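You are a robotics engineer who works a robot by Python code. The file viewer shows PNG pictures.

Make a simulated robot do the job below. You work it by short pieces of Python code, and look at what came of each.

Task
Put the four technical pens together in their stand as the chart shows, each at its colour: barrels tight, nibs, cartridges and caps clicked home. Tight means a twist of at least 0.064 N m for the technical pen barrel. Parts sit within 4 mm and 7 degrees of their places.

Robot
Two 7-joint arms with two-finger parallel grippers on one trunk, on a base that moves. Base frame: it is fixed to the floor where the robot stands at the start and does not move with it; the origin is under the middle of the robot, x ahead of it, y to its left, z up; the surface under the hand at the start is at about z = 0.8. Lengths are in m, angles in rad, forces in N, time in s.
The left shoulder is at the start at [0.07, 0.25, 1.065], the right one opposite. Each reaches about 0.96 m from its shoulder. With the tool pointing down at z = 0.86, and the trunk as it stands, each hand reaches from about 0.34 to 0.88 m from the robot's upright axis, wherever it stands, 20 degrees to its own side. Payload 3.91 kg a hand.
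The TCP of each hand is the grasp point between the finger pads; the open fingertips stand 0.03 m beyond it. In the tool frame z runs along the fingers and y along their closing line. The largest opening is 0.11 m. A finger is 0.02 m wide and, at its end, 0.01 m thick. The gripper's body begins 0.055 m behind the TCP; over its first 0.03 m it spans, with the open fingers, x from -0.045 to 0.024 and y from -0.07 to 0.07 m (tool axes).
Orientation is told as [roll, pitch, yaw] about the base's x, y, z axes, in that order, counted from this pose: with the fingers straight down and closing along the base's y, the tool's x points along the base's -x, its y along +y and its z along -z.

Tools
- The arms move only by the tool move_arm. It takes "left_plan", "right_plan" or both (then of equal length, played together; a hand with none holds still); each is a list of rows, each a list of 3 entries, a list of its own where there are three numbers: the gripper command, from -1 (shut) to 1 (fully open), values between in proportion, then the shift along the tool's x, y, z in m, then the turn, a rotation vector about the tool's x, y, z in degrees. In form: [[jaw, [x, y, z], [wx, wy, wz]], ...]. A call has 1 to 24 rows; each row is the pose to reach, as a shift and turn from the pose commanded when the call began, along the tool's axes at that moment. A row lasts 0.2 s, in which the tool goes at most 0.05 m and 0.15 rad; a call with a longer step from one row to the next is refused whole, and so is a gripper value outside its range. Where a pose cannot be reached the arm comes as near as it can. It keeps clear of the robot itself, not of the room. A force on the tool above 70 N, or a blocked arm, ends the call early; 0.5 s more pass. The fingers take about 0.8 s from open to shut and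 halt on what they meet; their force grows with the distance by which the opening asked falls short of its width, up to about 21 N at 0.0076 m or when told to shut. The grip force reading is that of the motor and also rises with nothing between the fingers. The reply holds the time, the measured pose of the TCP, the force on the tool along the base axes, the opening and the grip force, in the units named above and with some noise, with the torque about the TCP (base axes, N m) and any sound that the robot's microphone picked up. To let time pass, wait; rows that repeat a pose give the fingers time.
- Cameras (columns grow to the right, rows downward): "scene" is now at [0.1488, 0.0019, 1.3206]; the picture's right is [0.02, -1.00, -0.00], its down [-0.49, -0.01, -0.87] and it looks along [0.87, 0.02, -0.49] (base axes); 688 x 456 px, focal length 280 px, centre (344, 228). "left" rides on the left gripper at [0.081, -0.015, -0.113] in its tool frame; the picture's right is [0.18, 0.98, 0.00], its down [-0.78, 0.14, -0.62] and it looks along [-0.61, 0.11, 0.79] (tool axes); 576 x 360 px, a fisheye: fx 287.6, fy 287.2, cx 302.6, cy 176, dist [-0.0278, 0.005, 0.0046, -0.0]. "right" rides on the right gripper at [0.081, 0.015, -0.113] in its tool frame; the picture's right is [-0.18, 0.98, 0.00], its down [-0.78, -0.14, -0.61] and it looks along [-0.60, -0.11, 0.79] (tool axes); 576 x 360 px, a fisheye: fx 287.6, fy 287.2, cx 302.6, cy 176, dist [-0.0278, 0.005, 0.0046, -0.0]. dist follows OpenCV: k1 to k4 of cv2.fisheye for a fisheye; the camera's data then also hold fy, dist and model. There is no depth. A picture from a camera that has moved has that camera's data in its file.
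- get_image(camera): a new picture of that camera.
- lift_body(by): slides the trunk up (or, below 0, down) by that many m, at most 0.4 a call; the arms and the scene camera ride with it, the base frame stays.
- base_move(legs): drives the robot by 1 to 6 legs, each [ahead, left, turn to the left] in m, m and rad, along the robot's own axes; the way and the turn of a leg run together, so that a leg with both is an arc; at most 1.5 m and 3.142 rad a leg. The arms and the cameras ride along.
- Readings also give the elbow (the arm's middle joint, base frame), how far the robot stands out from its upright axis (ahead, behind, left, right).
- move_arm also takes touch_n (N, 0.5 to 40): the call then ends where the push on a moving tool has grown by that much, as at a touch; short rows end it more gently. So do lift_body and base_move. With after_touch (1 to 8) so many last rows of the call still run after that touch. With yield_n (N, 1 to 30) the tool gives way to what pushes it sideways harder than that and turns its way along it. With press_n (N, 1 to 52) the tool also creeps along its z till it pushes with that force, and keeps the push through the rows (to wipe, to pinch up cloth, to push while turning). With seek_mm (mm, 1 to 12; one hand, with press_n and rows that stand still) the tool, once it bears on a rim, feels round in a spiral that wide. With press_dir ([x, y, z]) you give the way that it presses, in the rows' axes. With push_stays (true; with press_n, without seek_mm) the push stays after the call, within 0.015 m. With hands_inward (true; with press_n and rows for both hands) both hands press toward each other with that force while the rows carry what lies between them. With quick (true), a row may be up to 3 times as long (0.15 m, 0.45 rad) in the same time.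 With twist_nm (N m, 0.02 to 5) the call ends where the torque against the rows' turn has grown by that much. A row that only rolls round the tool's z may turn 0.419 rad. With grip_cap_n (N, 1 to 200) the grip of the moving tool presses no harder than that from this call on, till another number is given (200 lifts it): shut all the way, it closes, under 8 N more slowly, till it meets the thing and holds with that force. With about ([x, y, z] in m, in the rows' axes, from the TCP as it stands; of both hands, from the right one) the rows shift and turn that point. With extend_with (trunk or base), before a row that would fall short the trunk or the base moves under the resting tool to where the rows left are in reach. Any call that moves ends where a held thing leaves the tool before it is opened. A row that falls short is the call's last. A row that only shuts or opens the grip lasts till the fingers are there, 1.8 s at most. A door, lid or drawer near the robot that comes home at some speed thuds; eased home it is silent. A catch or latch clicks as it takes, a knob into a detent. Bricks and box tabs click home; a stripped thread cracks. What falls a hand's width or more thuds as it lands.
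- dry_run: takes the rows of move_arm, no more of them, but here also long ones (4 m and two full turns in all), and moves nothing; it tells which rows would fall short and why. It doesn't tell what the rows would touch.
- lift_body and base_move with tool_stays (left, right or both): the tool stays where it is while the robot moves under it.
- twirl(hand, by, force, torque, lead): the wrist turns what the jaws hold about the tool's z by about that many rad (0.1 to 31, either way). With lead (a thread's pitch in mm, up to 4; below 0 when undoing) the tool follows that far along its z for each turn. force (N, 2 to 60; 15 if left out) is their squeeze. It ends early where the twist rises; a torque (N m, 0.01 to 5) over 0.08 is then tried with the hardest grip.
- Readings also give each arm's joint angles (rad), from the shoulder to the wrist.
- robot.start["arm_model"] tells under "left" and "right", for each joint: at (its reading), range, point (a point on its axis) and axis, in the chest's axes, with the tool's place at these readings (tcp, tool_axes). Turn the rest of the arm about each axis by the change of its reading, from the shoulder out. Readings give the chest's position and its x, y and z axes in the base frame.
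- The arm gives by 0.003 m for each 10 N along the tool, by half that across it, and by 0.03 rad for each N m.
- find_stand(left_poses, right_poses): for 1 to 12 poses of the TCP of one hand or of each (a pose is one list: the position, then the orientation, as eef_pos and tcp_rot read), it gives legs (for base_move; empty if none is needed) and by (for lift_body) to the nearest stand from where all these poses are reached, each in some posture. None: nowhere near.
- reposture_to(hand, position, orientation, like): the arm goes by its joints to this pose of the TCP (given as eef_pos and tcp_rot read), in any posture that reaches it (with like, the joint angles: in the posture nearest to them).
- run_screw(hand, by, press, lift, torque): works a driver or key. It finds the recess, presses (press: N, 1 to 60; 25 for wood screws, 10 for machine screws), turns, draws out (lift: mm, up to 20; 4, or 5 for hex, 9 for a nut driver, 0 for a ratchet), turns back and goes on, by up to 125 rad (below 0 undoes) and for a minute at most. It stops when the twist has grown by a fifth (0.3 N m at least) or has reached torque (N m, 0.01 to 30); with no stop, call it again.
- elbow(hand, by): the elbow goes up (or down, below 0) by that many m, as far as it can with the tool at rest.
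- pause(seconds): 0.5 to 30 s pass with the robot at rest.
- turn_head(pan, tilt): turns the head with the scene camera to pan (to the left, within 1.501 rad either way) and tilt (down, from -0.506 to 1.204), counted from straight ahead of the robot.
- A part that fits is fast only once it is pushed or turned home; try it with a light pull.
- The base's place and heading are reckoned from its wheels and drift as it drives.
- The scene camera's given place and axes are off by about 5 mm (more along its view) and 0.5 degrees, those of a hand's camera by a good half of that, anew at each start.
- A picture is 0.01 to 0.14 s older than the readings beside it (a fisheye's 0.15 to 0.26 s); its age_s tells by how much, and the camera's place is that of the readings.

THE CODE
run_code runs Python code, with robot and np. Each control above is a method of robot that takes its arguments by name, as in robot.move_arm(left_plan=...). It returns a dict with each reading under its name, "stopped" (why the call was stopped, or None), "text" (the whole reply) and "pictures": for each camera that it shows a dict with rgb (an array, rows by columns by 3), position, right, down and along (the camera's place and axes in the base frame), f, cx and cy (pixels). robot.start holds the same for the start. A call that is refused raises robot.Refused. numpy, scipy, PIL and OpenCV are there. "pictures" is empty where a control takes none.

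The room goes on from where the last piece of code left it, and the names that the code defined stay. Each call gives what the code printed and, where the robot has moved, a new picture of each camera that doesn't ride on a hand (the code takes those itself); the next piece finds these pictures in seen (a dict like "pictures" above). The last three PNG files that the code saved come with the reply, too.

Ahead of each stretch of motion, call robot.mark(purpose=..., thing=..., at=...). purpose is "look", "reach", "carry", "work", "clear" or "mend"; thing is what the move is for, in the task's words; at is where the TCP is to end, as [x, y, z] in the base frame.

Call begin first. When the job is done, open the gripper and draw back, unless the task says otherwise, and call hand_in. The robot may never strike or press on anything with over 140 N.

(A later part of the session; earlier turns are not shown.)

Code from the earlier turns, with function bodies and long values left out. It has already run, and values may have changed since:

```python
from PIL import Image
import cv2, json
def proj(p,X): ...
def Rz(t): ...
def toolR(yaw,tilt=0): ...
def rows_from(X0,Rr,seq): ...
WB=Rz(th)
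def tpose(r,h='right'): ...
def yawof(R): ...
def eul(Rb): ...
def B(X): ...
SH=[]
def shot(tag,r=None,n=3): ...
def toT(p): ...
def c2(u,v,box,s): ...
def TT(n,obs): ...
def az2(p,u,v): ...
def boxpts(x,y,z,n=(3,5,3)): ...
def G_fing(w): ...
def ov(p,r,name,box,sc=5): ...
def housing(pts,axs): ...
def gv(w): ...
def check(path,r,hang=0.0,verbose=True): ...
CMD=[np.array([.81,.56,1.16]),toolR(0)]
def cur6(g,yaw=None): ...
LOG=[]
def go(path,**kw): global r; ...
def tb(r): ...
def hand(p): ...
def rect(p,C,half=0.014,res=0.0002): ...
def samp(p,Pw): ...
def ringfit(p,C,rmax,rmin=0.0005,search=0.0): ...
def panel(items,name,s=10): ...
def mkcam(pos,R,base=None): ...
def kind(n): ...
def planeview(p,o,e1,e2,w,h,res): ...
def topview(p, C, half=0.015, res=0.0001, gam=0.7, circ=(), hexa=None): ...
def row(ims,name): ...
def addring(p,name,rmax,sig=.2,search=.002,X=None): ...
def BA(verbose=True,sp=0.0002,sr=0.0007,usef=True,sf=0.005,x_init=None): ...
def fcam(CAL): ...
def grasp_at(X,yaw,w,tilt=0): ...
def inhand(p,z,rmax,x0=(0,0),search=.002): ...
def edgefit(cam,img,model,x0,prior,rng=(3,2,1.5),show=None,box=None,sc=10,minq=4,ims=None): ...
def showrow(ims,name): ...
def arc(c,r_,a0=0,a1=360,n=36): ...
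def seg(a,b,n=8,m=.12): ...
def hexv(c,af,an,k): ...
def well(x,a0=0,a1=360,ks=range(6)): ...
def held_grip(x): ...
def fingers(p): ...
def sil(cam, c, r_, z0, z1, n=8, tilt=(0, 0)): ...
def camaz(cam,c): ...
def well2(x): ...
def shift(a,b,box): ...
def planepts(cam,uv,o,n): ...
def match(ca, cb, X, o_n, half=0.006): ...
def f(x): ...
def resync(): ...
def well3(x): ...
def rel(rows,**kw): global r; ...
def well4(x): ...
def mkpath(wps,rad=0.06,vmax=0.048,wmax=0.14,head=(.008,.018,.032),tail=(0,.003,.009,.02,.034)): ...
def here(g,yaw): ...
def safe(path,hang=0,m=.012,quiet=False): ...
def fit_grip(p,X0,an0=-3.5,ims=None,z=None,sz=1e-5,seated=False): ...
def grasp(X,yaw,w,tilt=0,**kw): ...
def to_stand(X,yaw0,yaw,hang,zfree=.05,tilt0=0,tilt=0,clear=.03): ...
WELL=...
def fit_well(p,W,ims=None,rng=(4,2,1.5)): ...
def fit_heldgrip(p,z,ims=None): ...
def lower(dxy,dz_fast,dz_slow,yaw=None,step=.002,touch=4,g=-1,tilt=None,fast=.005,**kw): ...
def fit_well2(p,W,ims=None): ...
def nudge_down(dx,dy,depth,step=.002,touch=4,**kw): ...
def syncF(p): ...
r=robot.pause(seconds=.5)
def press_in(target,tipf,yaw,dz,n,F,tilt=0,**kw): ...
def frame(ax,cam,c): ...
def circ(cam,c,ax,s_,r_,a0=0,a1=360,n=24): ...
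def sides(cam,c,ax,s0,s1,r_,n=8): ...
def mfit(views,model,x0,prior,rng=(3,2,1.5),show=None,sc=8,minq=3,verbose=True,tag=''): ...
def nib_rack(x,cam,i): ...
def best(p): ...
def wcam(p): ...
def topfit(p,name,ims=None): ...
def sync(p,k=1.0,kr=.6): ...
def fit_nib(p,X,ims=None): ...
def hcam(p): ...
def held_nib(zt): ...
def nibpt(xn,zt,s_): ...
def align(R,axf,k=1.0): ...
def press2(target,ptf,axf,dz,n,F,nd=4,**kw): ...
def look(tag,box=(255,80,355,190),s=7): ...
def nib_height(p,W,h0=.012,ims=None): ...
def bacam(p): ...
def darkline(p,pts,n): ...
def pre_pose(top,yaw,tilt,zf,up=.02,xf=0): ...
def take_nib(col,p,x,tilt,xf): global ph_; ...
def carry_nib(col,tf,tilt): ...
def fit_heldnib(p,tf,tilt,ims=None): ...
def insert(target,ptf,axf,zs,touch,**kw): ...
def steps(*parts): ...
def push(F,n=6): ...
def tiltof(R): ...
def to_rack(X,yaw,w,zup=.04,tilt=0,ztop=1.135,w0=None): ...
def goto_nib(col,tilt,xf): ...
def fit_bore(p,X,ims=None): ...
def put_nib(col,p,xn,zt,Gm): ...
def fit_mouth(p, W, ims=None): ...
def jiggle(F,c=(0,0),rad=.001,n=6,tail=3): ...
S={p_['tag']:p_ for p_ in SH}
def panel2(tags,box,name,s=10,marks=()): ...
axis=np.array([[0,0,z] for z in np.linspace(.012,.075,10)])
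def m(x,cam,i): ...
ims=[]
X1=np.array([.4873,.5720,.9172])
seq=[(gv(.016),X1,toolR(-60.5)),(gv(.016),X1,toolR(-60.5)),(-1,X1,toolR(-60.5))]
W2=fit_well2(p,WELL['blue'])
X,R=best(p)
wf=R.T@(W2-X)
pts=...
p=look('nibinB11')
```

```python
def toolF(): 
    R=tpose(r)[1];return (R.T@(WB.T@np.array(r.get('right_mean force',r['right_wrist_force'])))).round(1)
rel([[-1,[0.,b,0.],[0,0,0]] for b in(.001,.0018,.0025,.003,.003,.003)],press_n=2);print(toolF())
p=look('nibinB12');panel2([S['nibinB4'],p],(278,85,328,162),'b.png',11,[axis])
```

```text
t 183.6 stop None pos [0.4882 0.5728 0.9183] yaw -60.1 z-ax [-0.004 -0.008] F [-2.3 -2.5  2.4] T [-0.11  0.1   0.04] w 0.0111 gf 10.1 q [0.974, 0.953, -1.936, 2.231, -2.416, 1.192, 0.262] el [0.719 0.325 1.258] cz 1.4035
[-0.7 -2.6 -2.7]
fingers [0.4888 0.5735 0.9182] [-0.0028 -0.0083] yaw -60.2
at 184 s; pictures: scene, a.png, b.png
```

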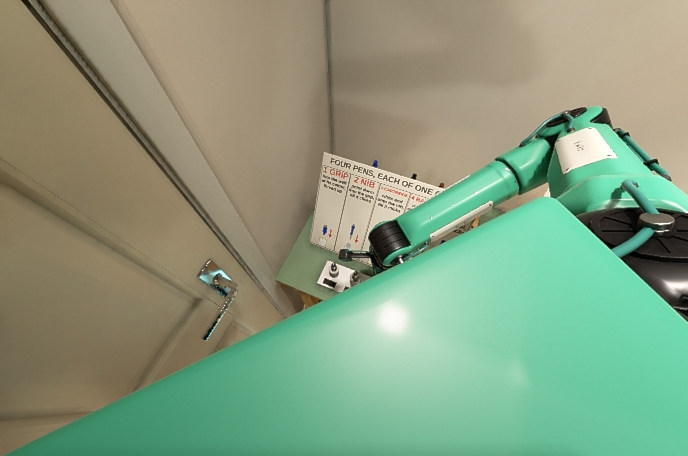

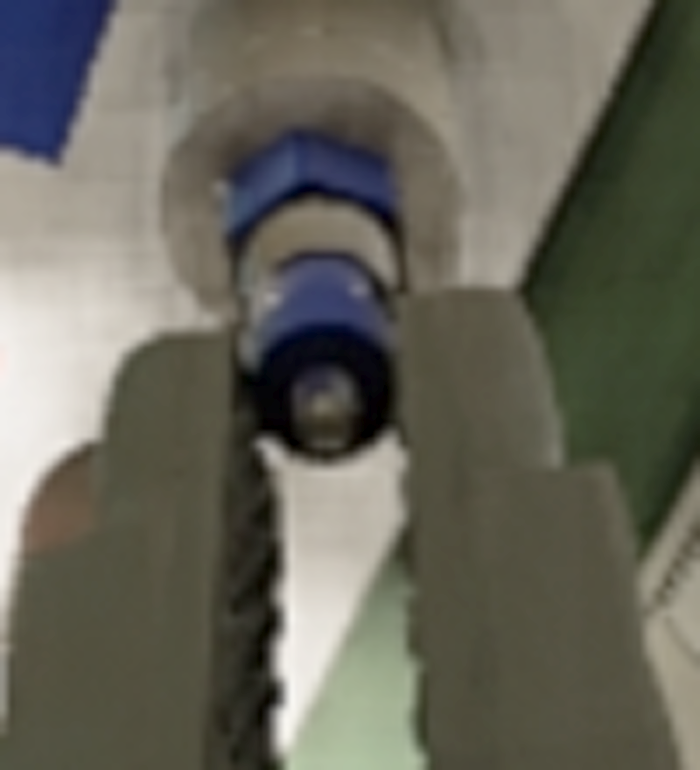

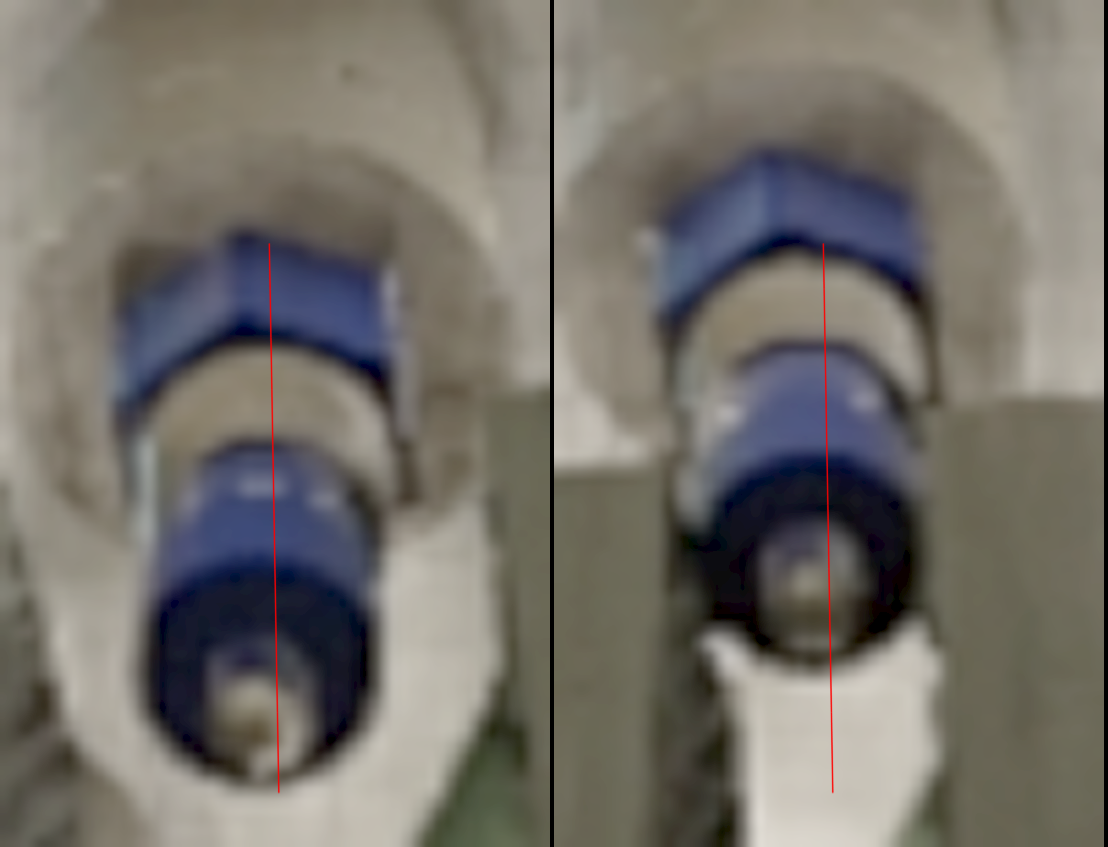

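```python
rel([[-1,[0.,b,0.],[0,0,0]] for b in(.0006,.0013,.002,.0025,.0025,.0025)],press_n=1);print(toolF())
p=look('nibinB13');panel2([S['nibinB4'],p],(278,85,328,162),'b.png',11,[axis])
```

```text
t 185.3 stop None pos [0.4899 0.5739 0.9187] yaw -60.4 z-ax [-0.007 -0.003] F [-3.  -2.4  2.9] T [-0.09  0.2  -0.01] w 0.0112 gf 8.7 q [0.977, 0.956, -1.93, 2.227, -2.409, 1.185, 0.255] el [0.717 0.324 1.262] cz 1.4035
[-1.1 -3.8 -1.5]
fingers [0.4905 0.5739 0.9194] [-0.0059 -0.0049] yaw -60.4
at 185 s; pictures: scene, a.png, b.png
```

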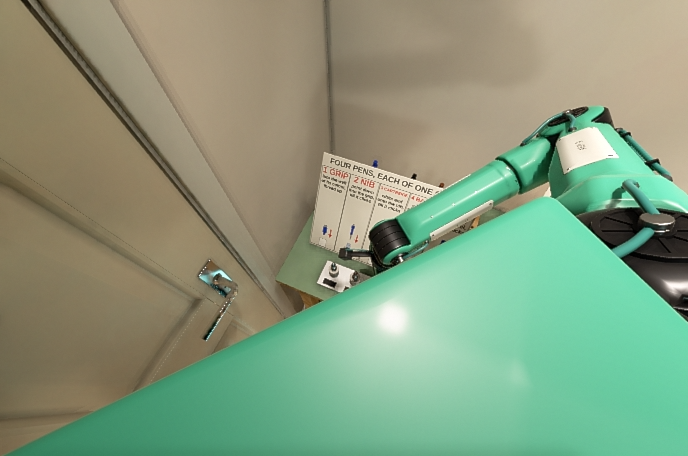

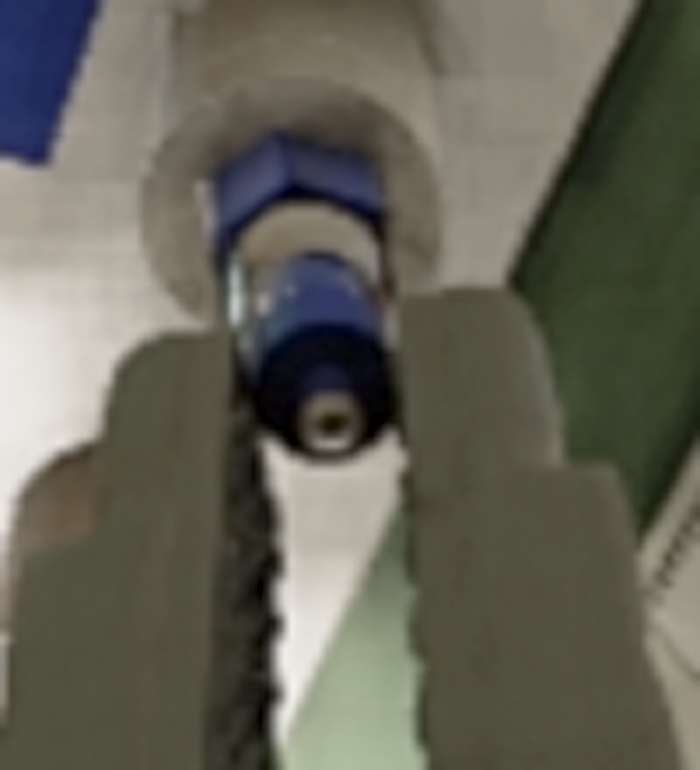

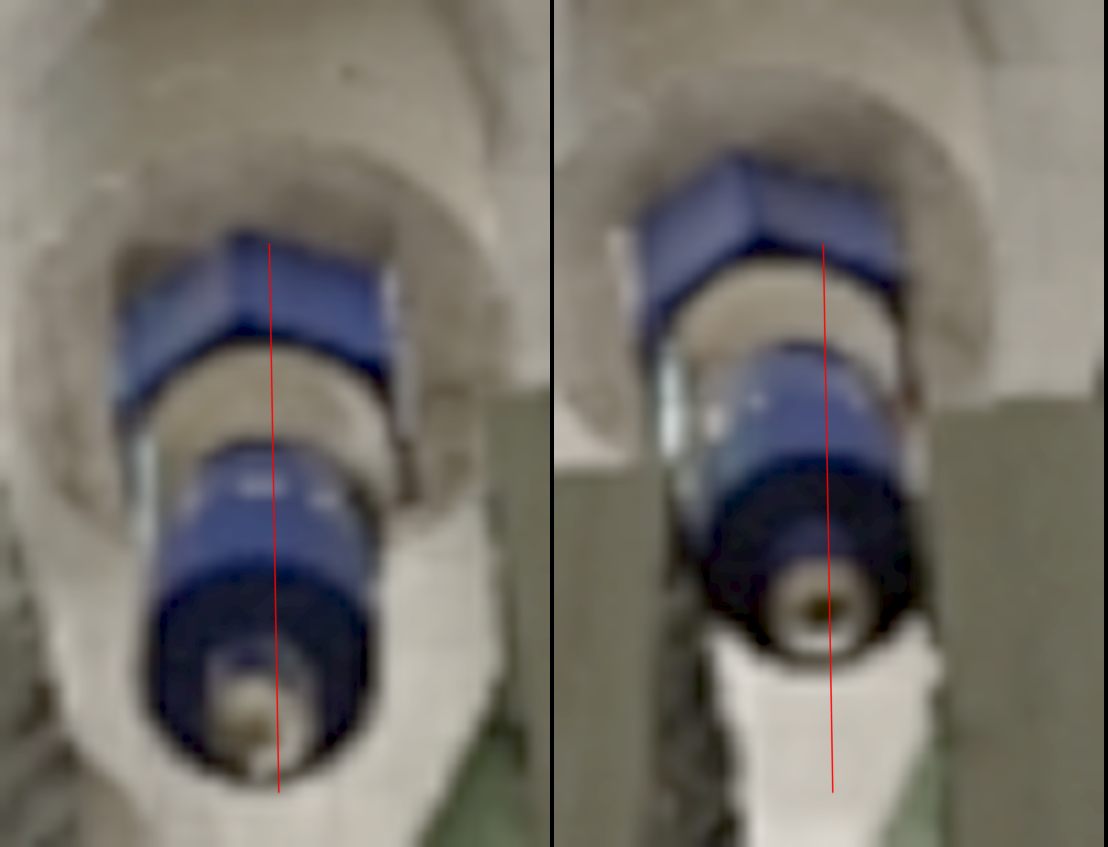

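```python
import inspect
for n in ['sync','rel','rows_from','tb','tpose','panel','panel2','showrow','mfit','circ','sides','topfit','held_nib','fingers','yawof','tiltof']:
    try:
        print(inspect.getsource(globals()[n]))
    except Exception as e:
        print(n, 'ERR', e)
print(r['text'])
print([s['tag'] for s in SH][-20:])
p=look('nibinB14',box=(235,60,375,200),s=6)
```

```text
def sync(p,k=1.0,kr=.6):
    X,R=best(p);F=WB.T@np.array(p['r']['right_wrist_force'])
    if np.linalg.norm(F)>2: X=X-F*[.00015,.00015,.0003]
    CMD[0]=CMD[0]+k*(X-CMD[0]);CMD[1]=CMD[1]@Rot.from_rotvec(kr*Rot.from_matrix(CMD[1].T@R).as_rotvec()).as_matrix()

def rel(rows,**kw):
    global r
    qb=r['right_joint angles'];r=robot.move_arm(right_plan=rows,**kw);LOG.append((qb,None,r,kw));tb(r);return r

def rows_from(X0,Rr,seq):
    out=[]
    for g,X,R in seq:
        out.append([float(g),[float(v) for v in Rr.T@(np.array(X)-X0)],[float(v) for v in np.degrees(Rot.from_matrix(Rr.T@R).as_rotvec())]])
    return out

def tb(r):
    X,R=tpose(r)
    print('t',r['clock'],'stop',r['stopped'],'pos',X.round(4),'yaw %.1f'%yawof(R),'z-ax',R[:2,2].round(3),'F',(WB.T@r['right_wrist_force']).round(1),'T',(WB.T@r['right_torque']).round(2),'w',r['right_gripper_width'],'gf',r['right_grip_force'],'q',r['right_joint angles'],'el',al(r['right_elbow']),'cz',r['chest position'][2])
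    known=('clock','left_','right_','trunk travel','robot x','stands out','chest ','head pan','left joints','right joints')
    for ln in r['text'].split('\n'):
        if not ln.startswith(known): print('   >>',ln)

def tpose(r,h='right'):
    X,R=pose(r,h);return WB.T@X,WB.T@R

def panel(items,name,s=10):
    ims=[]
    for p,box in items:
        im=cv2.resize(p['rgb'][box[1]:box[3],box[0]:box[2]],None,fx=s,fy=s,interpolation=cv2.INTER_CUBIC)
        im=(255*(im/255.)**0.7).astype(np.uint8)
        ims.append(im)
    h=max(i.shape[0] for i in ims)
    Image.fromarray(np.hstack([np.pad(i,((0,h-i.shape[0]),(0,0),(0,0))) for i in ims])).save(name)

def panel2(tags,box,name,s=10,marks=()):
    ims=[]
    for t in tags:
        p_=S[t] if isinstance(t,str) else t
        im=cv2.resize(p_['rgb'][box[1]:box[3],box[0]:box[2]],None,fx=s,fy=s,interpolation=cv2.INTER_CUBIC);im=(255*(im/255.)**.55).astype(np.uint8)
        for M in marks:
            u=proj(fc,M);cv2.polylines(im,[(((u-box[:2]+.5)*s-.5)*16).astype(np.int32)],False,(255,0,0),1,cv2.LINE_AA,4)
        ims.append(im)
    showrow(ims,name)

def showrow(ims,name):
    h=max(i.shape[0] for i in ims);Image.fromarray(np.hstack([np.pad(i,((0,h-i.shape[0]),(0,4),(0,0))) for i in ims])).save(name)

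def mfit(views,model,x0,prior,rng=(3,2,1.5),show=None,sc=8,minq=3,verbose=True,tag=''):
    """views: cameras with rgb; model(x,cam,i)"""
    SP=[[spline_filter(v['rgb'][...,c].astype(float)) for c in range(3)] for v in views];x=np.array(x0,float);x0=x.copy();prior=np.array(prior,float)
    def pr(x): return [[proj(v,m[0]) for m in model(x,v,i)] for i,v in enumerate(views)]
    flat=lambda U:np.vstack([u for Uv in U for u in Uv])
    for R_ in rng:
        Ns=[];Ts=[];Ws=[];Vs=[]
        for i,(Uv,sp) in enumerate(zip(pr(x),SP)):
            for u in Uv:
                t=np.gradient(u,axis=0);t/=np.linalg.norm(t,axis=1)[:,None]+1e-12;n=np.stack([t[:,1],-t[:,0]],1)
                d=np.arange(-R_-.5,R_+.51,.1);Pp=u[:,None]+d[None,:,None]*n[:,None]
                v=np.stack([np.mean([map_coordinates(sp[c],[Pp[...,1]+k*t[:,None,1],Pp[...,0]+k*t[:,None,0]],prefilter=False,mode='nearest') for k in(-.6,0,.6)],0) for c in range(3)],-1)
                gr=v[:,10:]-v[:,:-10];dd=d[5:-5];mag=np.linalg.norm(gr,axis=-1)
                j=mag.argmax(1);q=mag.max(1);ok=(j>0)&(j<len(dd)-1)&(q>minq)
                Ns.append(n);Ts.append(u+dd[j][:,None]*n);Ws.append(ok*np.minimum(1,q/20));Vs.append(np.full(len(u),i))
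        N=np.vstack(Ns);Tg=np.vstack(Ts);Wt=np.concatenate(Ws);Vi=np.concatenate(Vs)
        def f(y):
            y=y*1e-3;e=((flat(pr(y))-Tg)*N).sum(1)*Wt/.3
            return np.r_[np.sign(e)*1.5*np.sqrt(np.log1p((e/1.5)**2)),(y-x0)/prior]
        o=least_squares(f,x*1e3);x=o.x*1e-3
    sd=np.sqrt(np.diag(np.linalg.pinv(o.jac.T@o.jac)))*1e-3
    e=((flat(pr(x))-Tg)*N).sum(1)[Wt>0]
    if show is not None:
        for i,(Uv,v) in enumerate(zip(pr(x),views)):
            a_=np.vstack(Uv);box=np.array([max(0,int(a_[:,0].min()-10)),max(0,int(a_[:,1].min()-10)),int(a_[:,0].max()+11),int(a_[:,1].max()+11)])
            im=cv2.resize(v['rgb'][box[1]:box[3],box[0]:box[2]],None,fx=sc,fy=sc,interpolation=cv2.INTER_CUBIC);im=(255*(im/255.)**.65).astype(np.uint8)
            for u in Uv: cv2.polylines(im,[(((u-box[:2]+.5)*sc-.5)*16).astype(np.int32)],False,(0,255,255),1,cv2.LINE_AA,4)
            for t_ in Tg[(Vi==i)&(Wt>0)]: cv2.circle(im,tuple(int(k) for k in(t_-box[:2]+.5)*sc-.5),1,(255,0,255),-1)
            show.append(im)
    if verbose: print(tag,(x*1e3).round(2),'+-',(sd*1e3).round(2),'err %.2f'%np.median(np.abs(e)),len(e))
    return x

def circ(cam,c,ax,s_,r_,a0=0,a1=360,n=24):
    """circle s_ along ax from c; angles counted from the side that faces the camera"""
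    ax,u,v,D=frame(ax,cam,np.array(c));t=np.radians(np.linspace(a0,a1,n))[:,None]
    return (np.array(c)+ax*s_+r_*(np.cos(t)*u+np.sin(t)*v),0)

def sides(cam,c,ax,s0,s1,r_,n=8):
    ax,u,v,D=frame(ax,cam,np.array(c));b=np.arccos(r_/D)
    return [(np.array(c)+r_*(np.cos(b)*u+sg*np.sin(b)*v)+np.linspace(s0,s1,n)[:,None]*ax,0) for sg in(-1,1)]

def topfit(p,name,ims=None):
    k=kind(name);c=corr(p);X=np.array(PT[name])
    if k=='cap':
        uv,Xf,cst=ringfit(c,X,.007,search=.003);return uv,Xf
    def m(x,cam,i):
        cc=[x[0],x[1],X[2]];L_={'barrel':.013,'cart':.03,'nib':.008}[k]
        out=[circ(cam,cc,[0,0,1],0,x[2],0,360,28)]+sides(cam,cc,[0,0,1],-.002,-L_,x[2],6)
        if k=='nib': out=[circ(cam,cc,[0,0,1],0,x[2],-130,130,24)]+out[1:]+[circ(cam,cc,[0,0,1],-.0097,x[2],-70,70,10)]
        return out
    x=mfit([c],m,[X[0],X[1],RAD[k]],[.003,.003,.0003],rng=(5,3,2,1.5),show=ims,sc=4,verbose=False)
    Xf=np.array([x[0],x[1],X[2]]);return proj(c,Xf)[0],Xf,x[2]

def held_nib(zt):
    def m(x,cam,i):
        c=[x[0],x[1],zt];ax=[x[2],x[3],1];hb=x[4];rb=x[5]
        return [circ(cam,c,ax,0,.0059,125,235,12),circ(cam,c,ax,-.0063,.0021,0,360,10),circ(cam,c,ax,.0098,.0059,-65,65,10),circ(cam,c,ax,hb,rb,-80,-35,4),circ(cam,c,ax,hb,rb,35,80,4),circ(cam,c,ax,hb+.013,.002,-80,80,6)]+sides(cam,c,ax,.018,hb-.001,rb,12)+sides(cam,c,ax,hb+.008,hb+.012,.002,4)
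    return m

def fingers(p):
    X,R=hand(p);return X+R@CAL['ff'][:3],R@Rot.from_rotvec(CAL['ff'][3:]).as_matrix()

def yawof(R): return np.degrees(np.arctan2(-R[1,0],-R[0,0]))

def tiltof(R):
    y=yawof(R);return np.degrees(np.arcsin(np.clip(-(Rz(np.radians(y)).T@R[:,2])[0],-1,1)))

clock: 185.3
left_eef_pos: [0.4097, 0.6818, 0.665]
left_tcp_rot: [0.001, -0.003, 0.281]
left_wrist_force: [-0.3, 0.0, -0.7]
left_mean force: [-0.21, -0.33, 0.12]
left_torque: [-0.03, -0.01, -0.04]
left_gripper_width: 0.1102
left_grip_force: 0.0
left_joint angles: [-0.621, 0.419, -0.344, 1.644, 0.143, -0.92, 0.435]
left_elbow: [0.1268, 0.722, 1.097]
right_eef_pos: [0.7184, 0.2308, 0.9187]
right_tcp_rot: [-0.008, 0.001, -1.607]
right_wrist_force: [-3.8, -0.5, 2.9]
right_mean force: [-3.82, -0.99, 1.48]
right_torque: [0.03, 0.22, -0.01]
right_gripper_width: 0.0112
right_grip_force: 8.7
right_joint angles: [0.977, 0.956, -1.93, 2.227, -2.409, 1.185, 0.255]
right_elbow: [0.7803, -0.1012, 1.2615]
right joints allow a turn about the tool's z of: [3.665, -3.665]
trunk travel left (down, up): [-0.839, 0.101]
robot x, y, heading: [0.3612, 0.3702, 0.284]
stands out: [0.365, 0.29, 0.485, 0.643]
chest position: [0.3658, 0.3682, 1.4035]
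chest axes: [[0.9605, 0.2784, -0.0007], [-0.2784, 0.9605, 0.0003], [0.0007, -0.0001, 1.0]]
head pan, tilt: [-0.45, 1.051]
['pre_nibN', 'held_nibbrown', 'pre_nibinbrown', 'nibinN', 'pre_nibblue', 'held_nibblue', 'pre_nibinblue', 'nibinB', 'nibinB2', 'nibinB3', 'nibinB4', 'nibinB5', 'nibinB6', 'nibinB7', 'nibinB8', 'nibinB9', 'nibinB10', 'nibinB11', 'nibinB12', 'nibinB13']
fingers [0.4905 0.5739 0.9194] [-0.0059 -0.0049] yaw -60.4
at 185 s; pictures: a.png
```

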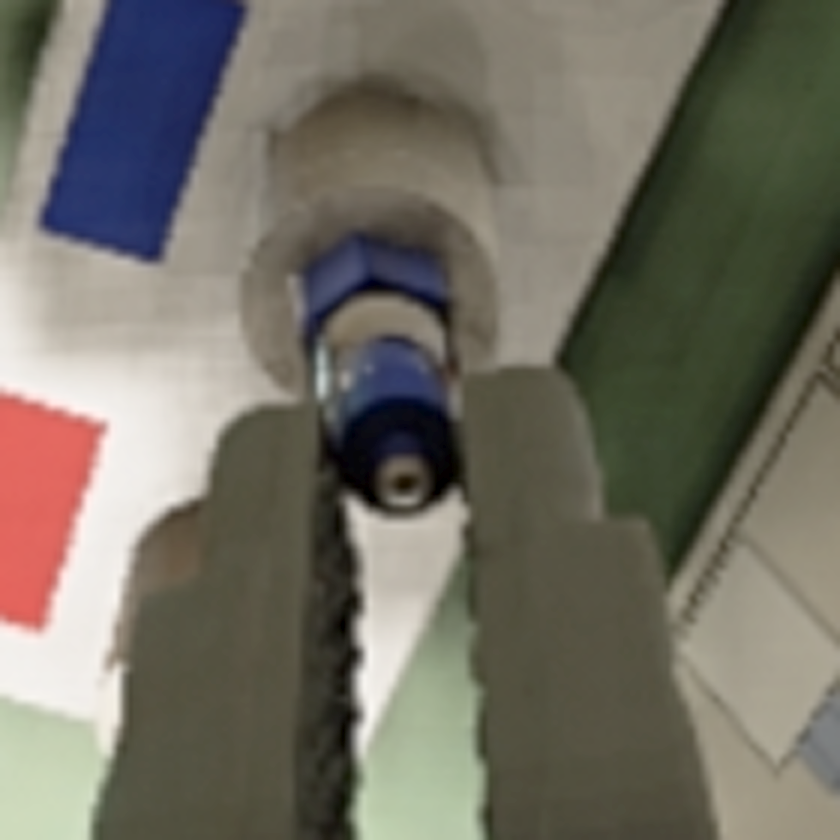

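```python
S={s['tag']:s for s in SH}
for e in LOG[-26:]:
    rr=e[2];X,R=tpose(rr)
    F=R.T@(WB.T@np.array(rr.get('right_mean force',rr['right_wrist_force'])))
    print(rr['clock'],{k:v for k,v in e[3].items() if k!='press_dir'},X.round(4),R[:2,2].round(3),'Ftool',F.round(1),'w',rr['right_gripper_width'],[l for l in rr['text'].split('\n') if 'heard' in l or 'stop' in l or 'seek' in l or 'felt' in l])
panel2(['nibinN','nibinB','nibinB5','nibinB9'],(270,85,340,165),'a.png',5)
panel2(['nibinB10','nibinB11','nibinB12','nibinB14'],(270,85,340,165),'b.png',5)
```

```text
116.4 {} [0.8673 0.5277 0.9143] [ 0.003 -0.003] Ftool [ 0.1  0.  -0. ] w 0.0263 []
117.9 {} [0.8672 0.528  0.8939] [ 0.001 -0.003] Ftool [-0.2 -0.3  0.3] w 0.0103 []
123.1 {} [0.4855 0.7043 0.9645] [-0.001 -0.004] Ftool [-0.   0.   0.1] w 0.0103 []
126.5 {'press_n': 12} [0.4878 0.7047 0.901 ] [-0.007  0.021] Ftool [-0.8 -0.2 -6.7] w 0.0102 []
128.2 {} [0.4883 0.7033 0.9061] [-0.003  0.004] Ftool [-0.3  0.   0.1] w 0.0103 []
129.6 {'press_n': 12} [0.4876 0.7033 0.9049] [-0.002  0.006] Ftool [ -1.4  -0.7 -10.6] w 0.0102 ['heard: snap']
135.2 {} [0.8758 0.7561 0.9147] [ 0.079 -0.001] Ftool [0.  0.1 0. ] w 0.0268 []
136.8 {} [0.876  0.7567 0.8942] [ 0.074 -0.002] Ftool [-0.2  0.3  0. ] w 0.0106 []
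141.3 {} [0.4842 0.6393 0.965 ] [ 0.034 -0.072] Ftool [-0.   0.2  0.4] w 0.0106 []
146.2 {'touch_n': 10} [0.4867 0.6399 0.9031] [ 0.032 -0.06 ] Ftool [ 0.1 -0.7 -2. ] w 0.0106 ['heard: snap', "stopped in row 21 (right hand): the force on the tool changed by as much as was asked; the commanded pose now lies on the row's line, as far along as the tool got"]
150.7 {} [0.8595 0.3892 0.9143] [ 0.001 -0.002] Ftool [ 0.  -0.1  0.4] w 0.0265 []
152.3 {} [0.86   0.39   0.8972] [-0.001 -0.001] Ftool [-0.4  0.5 -0.3] w 0.0109 []
156.8 {} [0.4845 0.5711 0.9702] [-0.003 -0.002] Ftool [ 0.2 -0.3 -0.6] w 0.0109 []
159.8 {'touch_n': 10} [0.4867 0.571  0.9333] [ 0.026 -0.   ] Ftool [-0.7  0.  -0.1] w 0.0109 ["stopped in row 12 (right hand): the force on the tool changed by as much as was asked; the commanded pose now lies on the row's line, as far along as the tool got"]
161.5 {'touch_n': 10} [0.487  0.5714 0.9335] [ 0.008 -0.004] Ftool [ 0.3 -0.6 -0.1] w 0.0109 ["stopped in row 6 (right hand): the force on the tool changed by as much as was asked; the commanded pose now lies on the row's line, as far along as the tool got"]
170.0 {'press_n': 11, 'seek_mm': 2.5} [0.4827 0.573  0.9155] [ 0.032 -0.018] Ftool [ 1.3  0.2 -6.7] w 0.0108 ['stopped in row 2 (right hand): it sank and bears again, or is held from two sides; the commanded pose is now the measured one']
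171.9 {} [0.4861 0.5717 0.9045] [0.005 0.001] Ftool [-1.3 -0.1  0. ] w 0.0229 []
172.6 {} [0.4834 0.5722 0.9076] [-0.004 -0.002] Ftool [-0.  -0.4 -0.9] w 0.0107 []
175.0 {'press_n': 8} [0.4832 0.5722 0.9073] [-0.007  0.   ] Ftool [ 0.7  0.7 -7.1] w 0.0106 []
175.9 {} [0.4857 0.5729 0.9103] [-0.008 -0.004] Ftool [ 0.4 -1.   0.7] w 0.0106 []
177.7 {'touch_n': 10} [0.4887 0.5727 0.9096] [-0.037 -0.011] Ftool [ 0.1 -0.2 -1.5] w 0.0106 ["stopped in row 6 (right hand): the force on the tool changed by as much as was asked; the commanded pose now lies on the row's line, as far along as the tool got"]
178.7 {} [0.4867 0.5695 0.9089] [ 0.005 -0.002] Ftool [ 0.1  0.2 -0.2] w 0.0206 []
179.9 {'grip_cap_n': 8} [0.4849 0.5717 0.916 ] [ 0.002 -0.004] Ftool [-0.2  0.2 -0.8] w 0.0111 []
182.2 {'press_n': 3} [0.4856 0.5722 0.9164] [ 0.002 -0.004] Ftool [-0.5 -0.2 -3. ] w 0.0111 []
183.6 {'press_n': 2} [0.4882 0.5728 0.9183] [-0.004 -0.008] Ftool [-0.7 -2.6 -2.7] w 0.0111 []
185.3 {'press_n': 1} [0.4899 0.5739 0.9187] [-0.007 -0.003] Ftool [-1.1 -3.8 -1.5] w 0.0112 []
at 185 s; pictures: a.png, b.png
```

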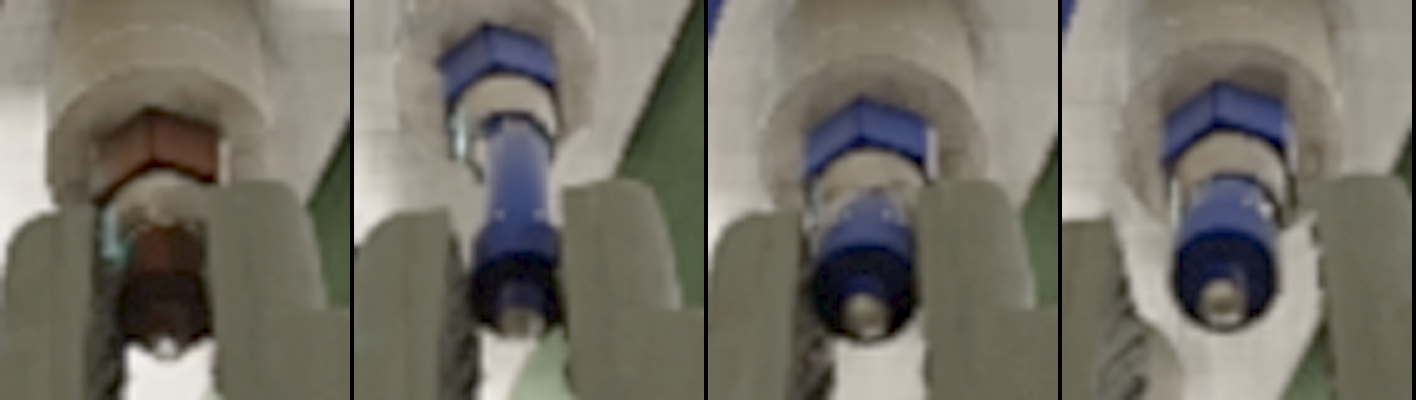

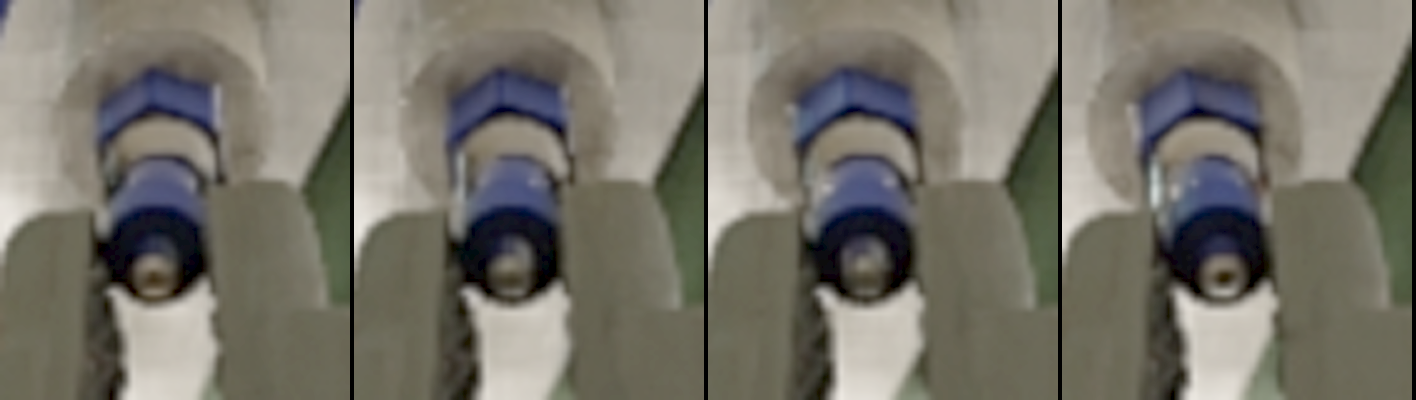

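```python
panel2(['nibinK','nibinK2','nibinK3','nibinB6'],(270,85,340,175),'a.png',5)
panel2(['held_gripB','pre_wellB','pre_nibinblue','pre_nibinbrown'],(265,60,345,175),'b.png',4)
ims=[]
for t,c in (('nibinK','black'),('nibinK2','black'),('nibinK3','black'),('nibinN','brown'),('nibinB5','blue'),('nibinB9','blue')):
    print(t,end=' ');nib_height(S[t],WELL[c],.012,ims)
showrow([cv2.resize(i,None,fx=.45,fy=.45,interpolation=cv2.INTER_AREA) for i in ims],'c.png')
```

```text
nibinK height [489.55 704.07  14.44] +- [0.07 0.07 0.13] err 0.32 46
nibinK2 height [488.57 704.15  10.36] +- [0.09 0.08 0.16] err 0.41 39
nibinK3 height [488.09 703.57   8.25] +- [0.08 0.07 0.15] err 0.20 37
nibinN height [488.45 638.18  10.08] +- [0.06 0.06 0.12] err 0.17 43
nibinB5 height [484.5  572.02  14.43] +- [0.08 0.08 0.15] err 0.35 43
nibinB9 height [487.29 571.96  15.72] +- [0.08 0.08 0.18] err 0.51 42
at 185 s; pictures: a.png, b.png, c.png
```

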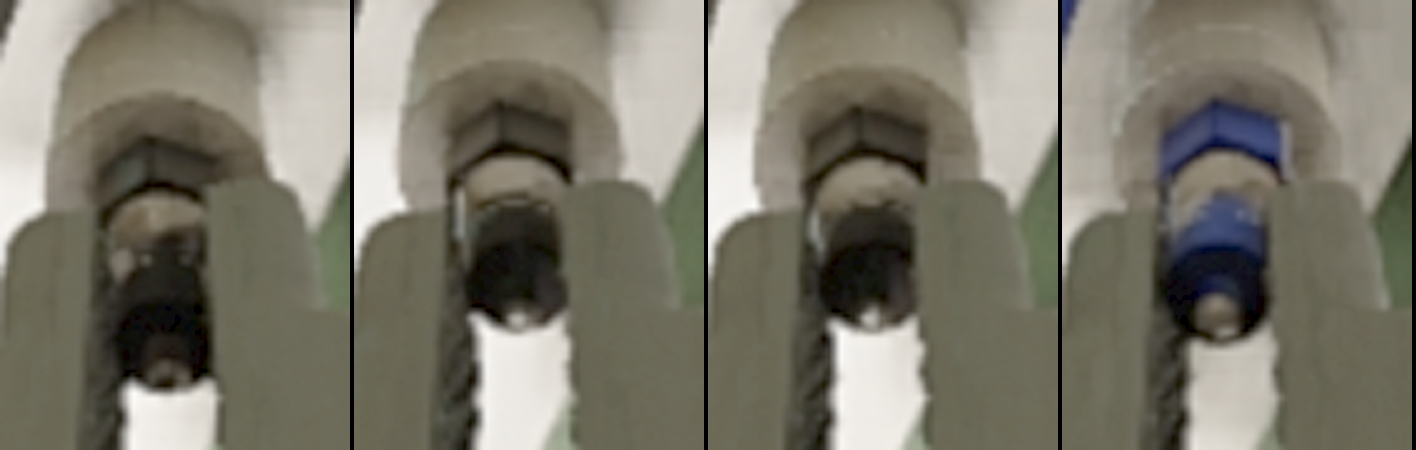

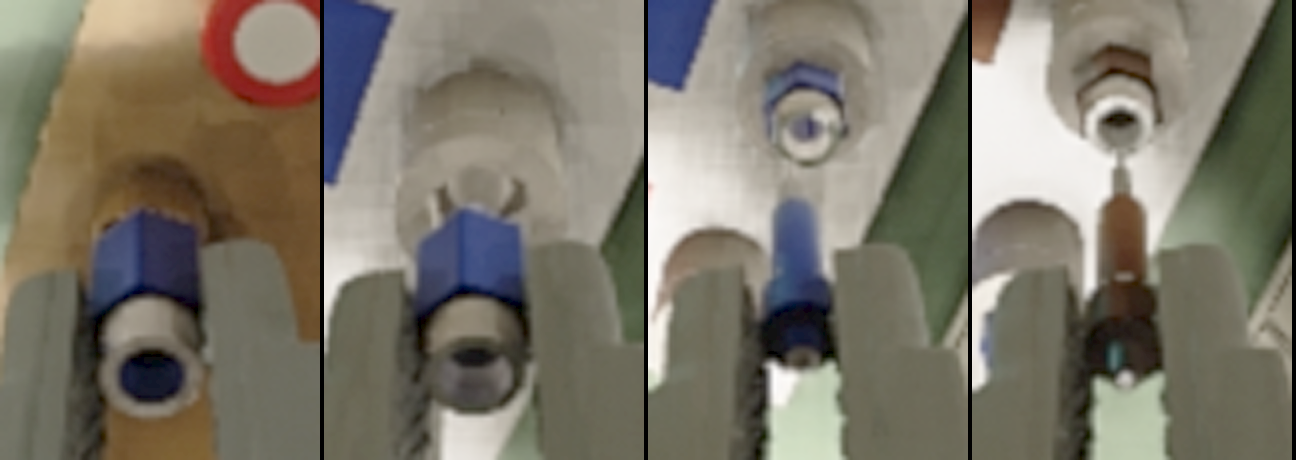

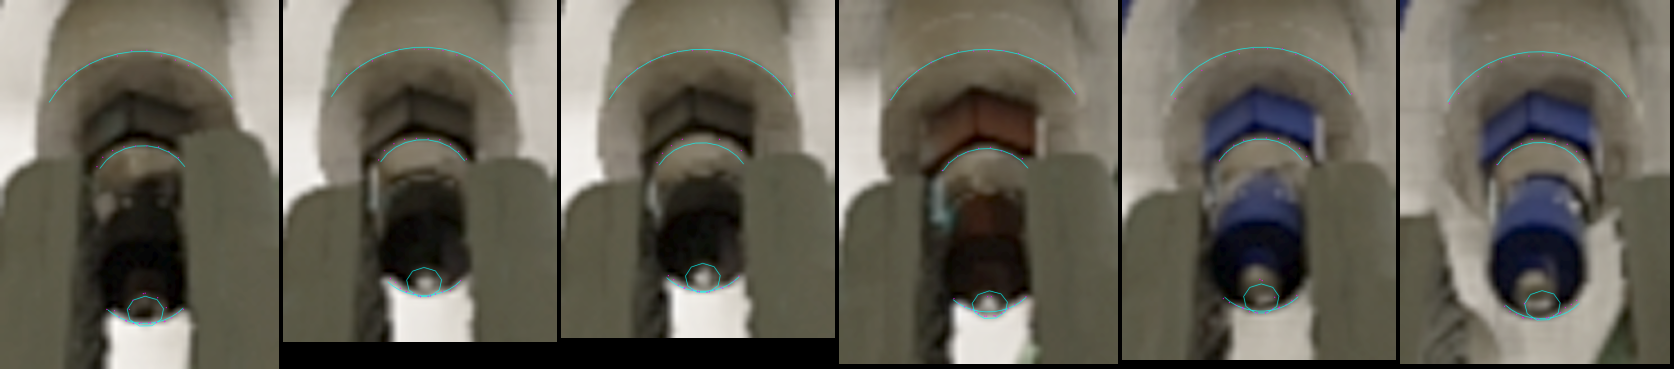

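```python
sync(p)
robot.mark(purpose="mend",thing="blue nib, caught above its seat in the grip",at=B([*WELL['blue'][:2],0.914]))
d=np.array([-.2,-.98])
ss=[.002,.004,.0055,.007,.008,.009,.010,.011,.0115,.0115]
rows=[[-1,[float(d[0]*s),float(d[1]*s),0.],[0,0,0]] for s in ss]
rel(rows,press_n=2,press_dir=[float(v) for v in CMD[1].T@[0,0,-1.]])
print(toolF())
p=look('nibinB15',box=(235,60,375,200),s=6)
S={s['tag']:s for s in SH}
panel2(['nibinB10','nibinB14','nibinB15'],(270,85,340,165),'a.png',6)
```

```text
t 187.5 stop None pos [0.4834 0.5681 0.9192] yaw -60.4 z-ax [0.004 0.002] F [1.8 2.  1.9] T [ 0.11 -0.19  0.  ] w 0.0114 gf 8.1 q [0.956, 0.96, -1.936, 2.251, -2.457, 1.203, 0.286] el [0.717 0.321 1.258] cz 1.404
[ 0.9  2.6 -1.9]
fingers [0.4843 0.5683 0.9186] [0.0064 0.0029] yaw -60.4
at 188 s; pictures: scene, a.png
```

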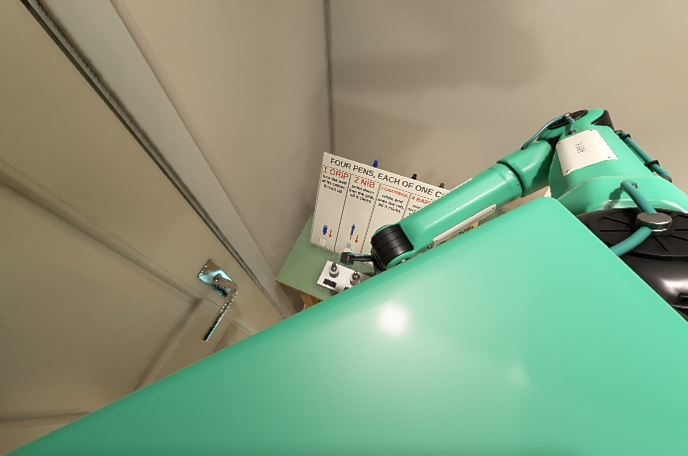

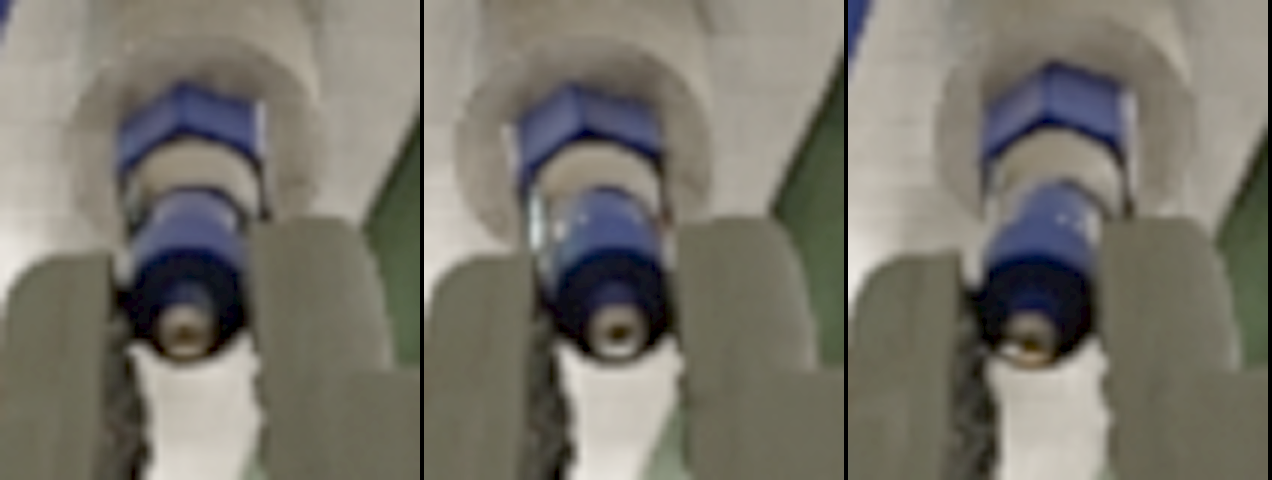

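```python
def crop(p,X,half=25,s=8,cam=None):
    c=cam or wcam(p);u=proj(c,np.array(X))[0];box=[int(u[0]-half),int(u[1]-half),int(u[0]+half),int(u[1]+half)]
    if box[0]<0 or box[1]<0 or box[2]>576 or box[3]>360: return None
    im=cv2.resize(p['rgb'][box[1]:box[3],box[0]:box[2]],None,fx=s,fy=s,interpolation=cv2.INTER_CUBIC).astype(float)
    lo,hi=np.percentile(im,[1,99]);return (np.clip((im-lo)/(hi-lo),0,1)*255).astype(np.uint8)
ims=[]
for t in ['pre_wellK','pre_wellK_b','in_wellK','in2_wellK','pre_wellN','in4_wellN','pre_wellB0','pre_wellB','in2_wellB','over_wellK']:
    for c in ['brown','blue','red']:
        try:
            cam=wcam(S[t]);v=np.array(WELL[c])-cam['position'];ang=np.degrees(np.arccos(-v[2]/np.linalg.norm(v)))
            print(t,c,'dist %.3f ang %.1f'%(np.linalg.norm(v),ang),proj(cam,np.array(WELL[c]))[0].round())
        except Exception as e: print(t,e)
```

```text
pre_wellK brown dist 0.225 ang 39.9 [272. 184.]
pre_wellK blue dist 0.271 ang 50.5 [253. 235.]
pre_wellK red dist 0.324 ang 57.8 [240. 270.]
pre_wellK_b brown dist 0.225 ang 39.8 [272. 184.]
pre_wellK_b blue dist 0.271 ang 50.4 [253. 235.]
pre_wellK_b red dist 0.323 ang 57.8 [240. 270.]
in_wellK brown dist 0.214 ang 42.6 [271. 198.]
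in_wellK blue dist 0.262 ang 53.1 [252. 248.]
in_wellK red dist 0.316 ang 60.1 [239. 282.]
in2_wellK brown dist 0.207 ang 46.1 [270. 211.]
in2_wellK blue dist 0.257 ang 56.1 [251. 259.]
in2_wellK red dist 0.313 ang 62.8 [238. 291.]
pre_wellN brown dist 0.196 ang 25.5 [302. 113.]
pre_wellN blue dist 0.231 ang 39.8 [274. 184.]
pre_wellN red dist 0.276 ang 50.1 [255. 233.]
in4_wellN brown dist 0.168 ang 29.3 [302. 135.]
in4_wellN blue dist 0.207 ang 44.8 [271. 211.]
in4_wellN red dist 0.256 ang 55.1 [251. 260.]
pre_wellB0 brown dist 0.182 ang 10.8 [342.  26.]
pre_wellB0 blue dist 0.198 ang 25.6 [305. 114.]
pre_wellB0 red dist 0.232 ang 39.7 [276. 183.]
pre_wellB brown dist 0.182 ang 10.7 [342.  26.]
pre_wellB blue dist 0.198 ang 25.6 [304. 114.]
pre_wellB red dist 0.233 ang 39.7 [276. 183.]
in2_wellB brown dist 0.149 ang 12.0 [348.  28.]
in2_wellB blue dist 0.167 ang 29.3 [302. 133.]
in2_wellB red dist 0.206 ang 44.8 [270. 209.]
over_wellK brown dist 0.268 ang 34.5 [278. 156.]
over_wellK blue dist 0.309 ang 44.4 [259. 204.]
over_wellK red dist 0.358 ang 51.8 [246. 239.]
at 188 s; pictures: none, as the robot has not moved
```

```python
ims=[crop(S[t],WELL[c],28,6) for t,c in (('over_wellK','black'),('pre_wellK','black'),('pre_wellN','brown'),('pre_wellB0','blue'),('pre_wellR','red'))]
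showrow([i for i in ims if i is not None],'a.png')
panel2(['pre_nibinK','pre_nibinbrown','pre_nibinblue'],(280,85,325,160),'b.png',10)
Image.fromarray(S['nibinB15']['rgb']).resize((1152,720)).save('c.png')
```

```text
at 188 s; pictures: a.png, b.png, c.png
```

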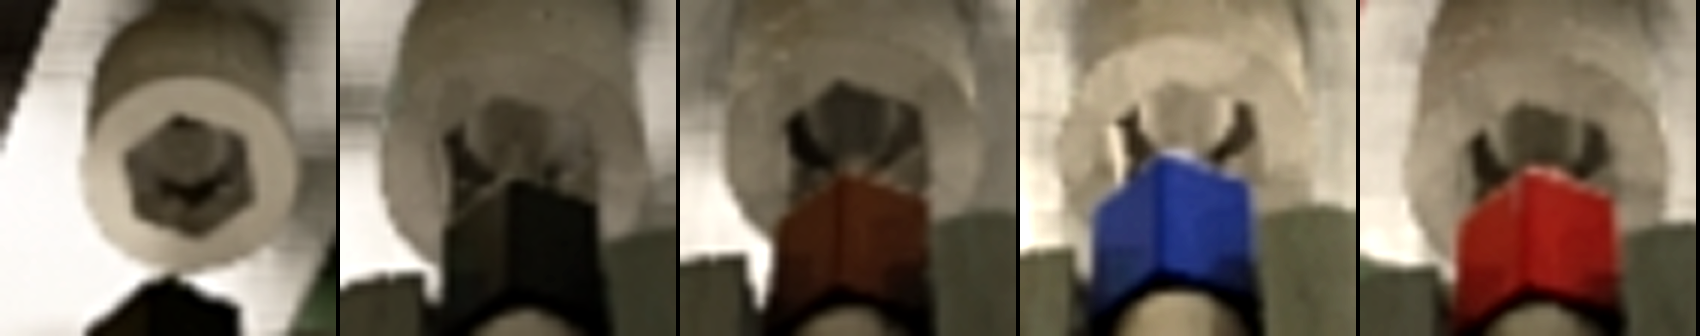

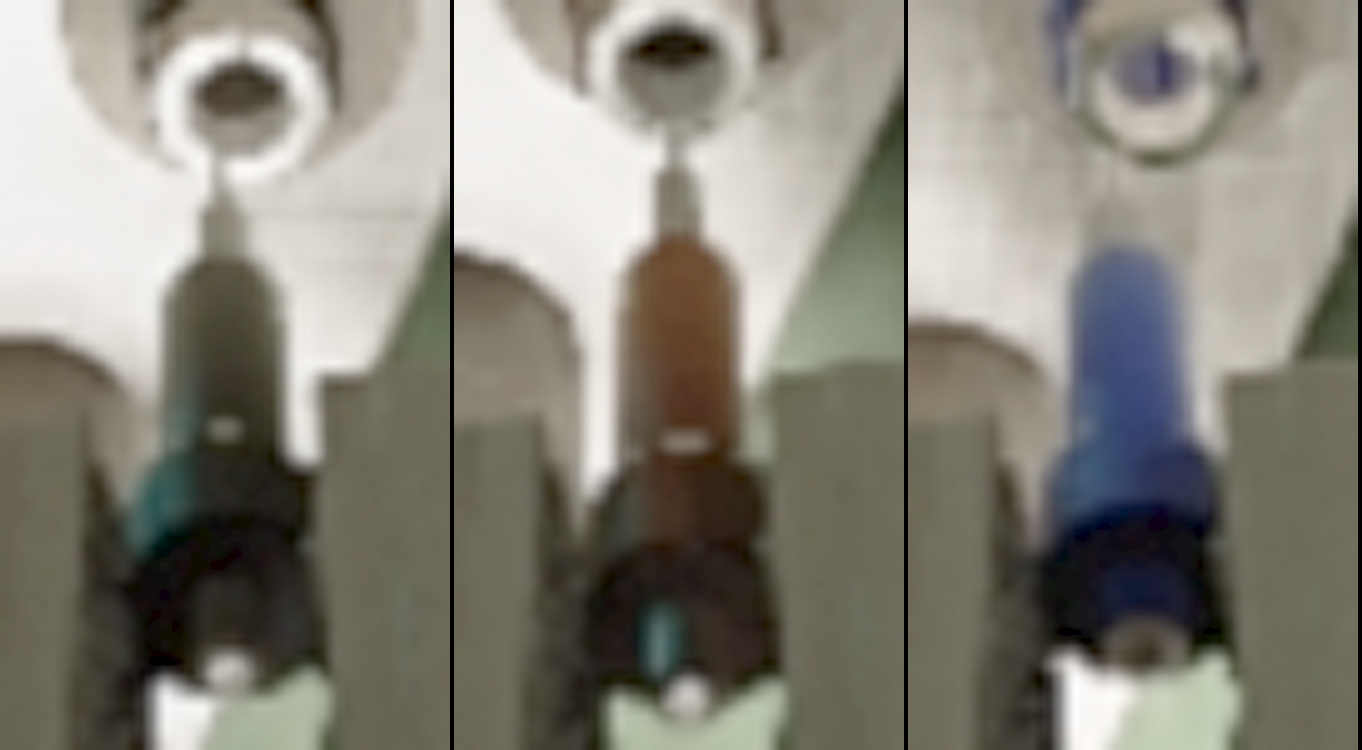

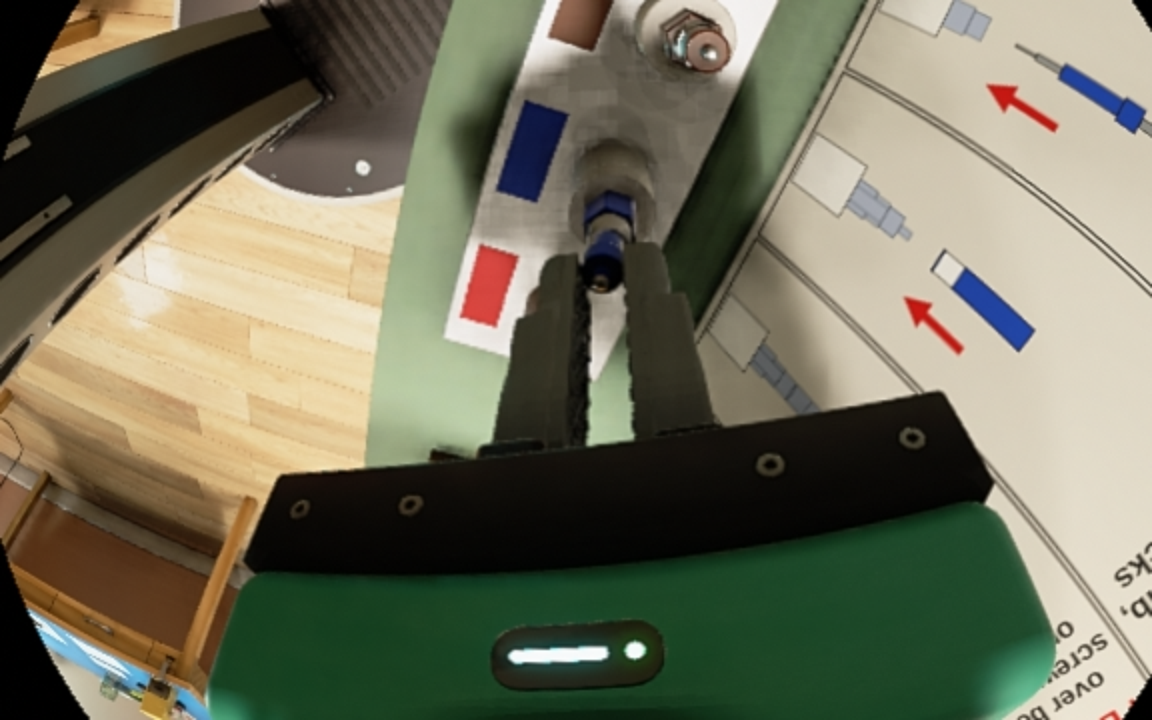

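```python
def rect(p,dirn,up,f=1400,W=900,H=700):
    c=wcam(p);z=np.array(dirn,float);z/=np.linalg.norm(z);x=np.cross(z,up);x/=np.linalg.norm(x);y=np.cross(z,x)
    u,v=np.meshgrid(np.arange(W)-W/2,np.arange(H)-H/2);P=c['position']+(z+u[...,None]/f*x+v[...,None]/f*y).reshape(-1,3)
    uv=proj(c,P).reshape(H,W,2).astype(np.float32);return cv2.remap(p['rgb'],uv[...,0],uv[...,1],cv2.INTER_CUBIC)
ims=[]
for t in ['pre_nibinK','nibinK3']:
    ims.append(rect(S[t],[1,.1,-.75],[0,0,1],f=600,W=800,H=700))
showrow(ims,'a.png')
```

```text
at 188 s; pictures: a.png
```

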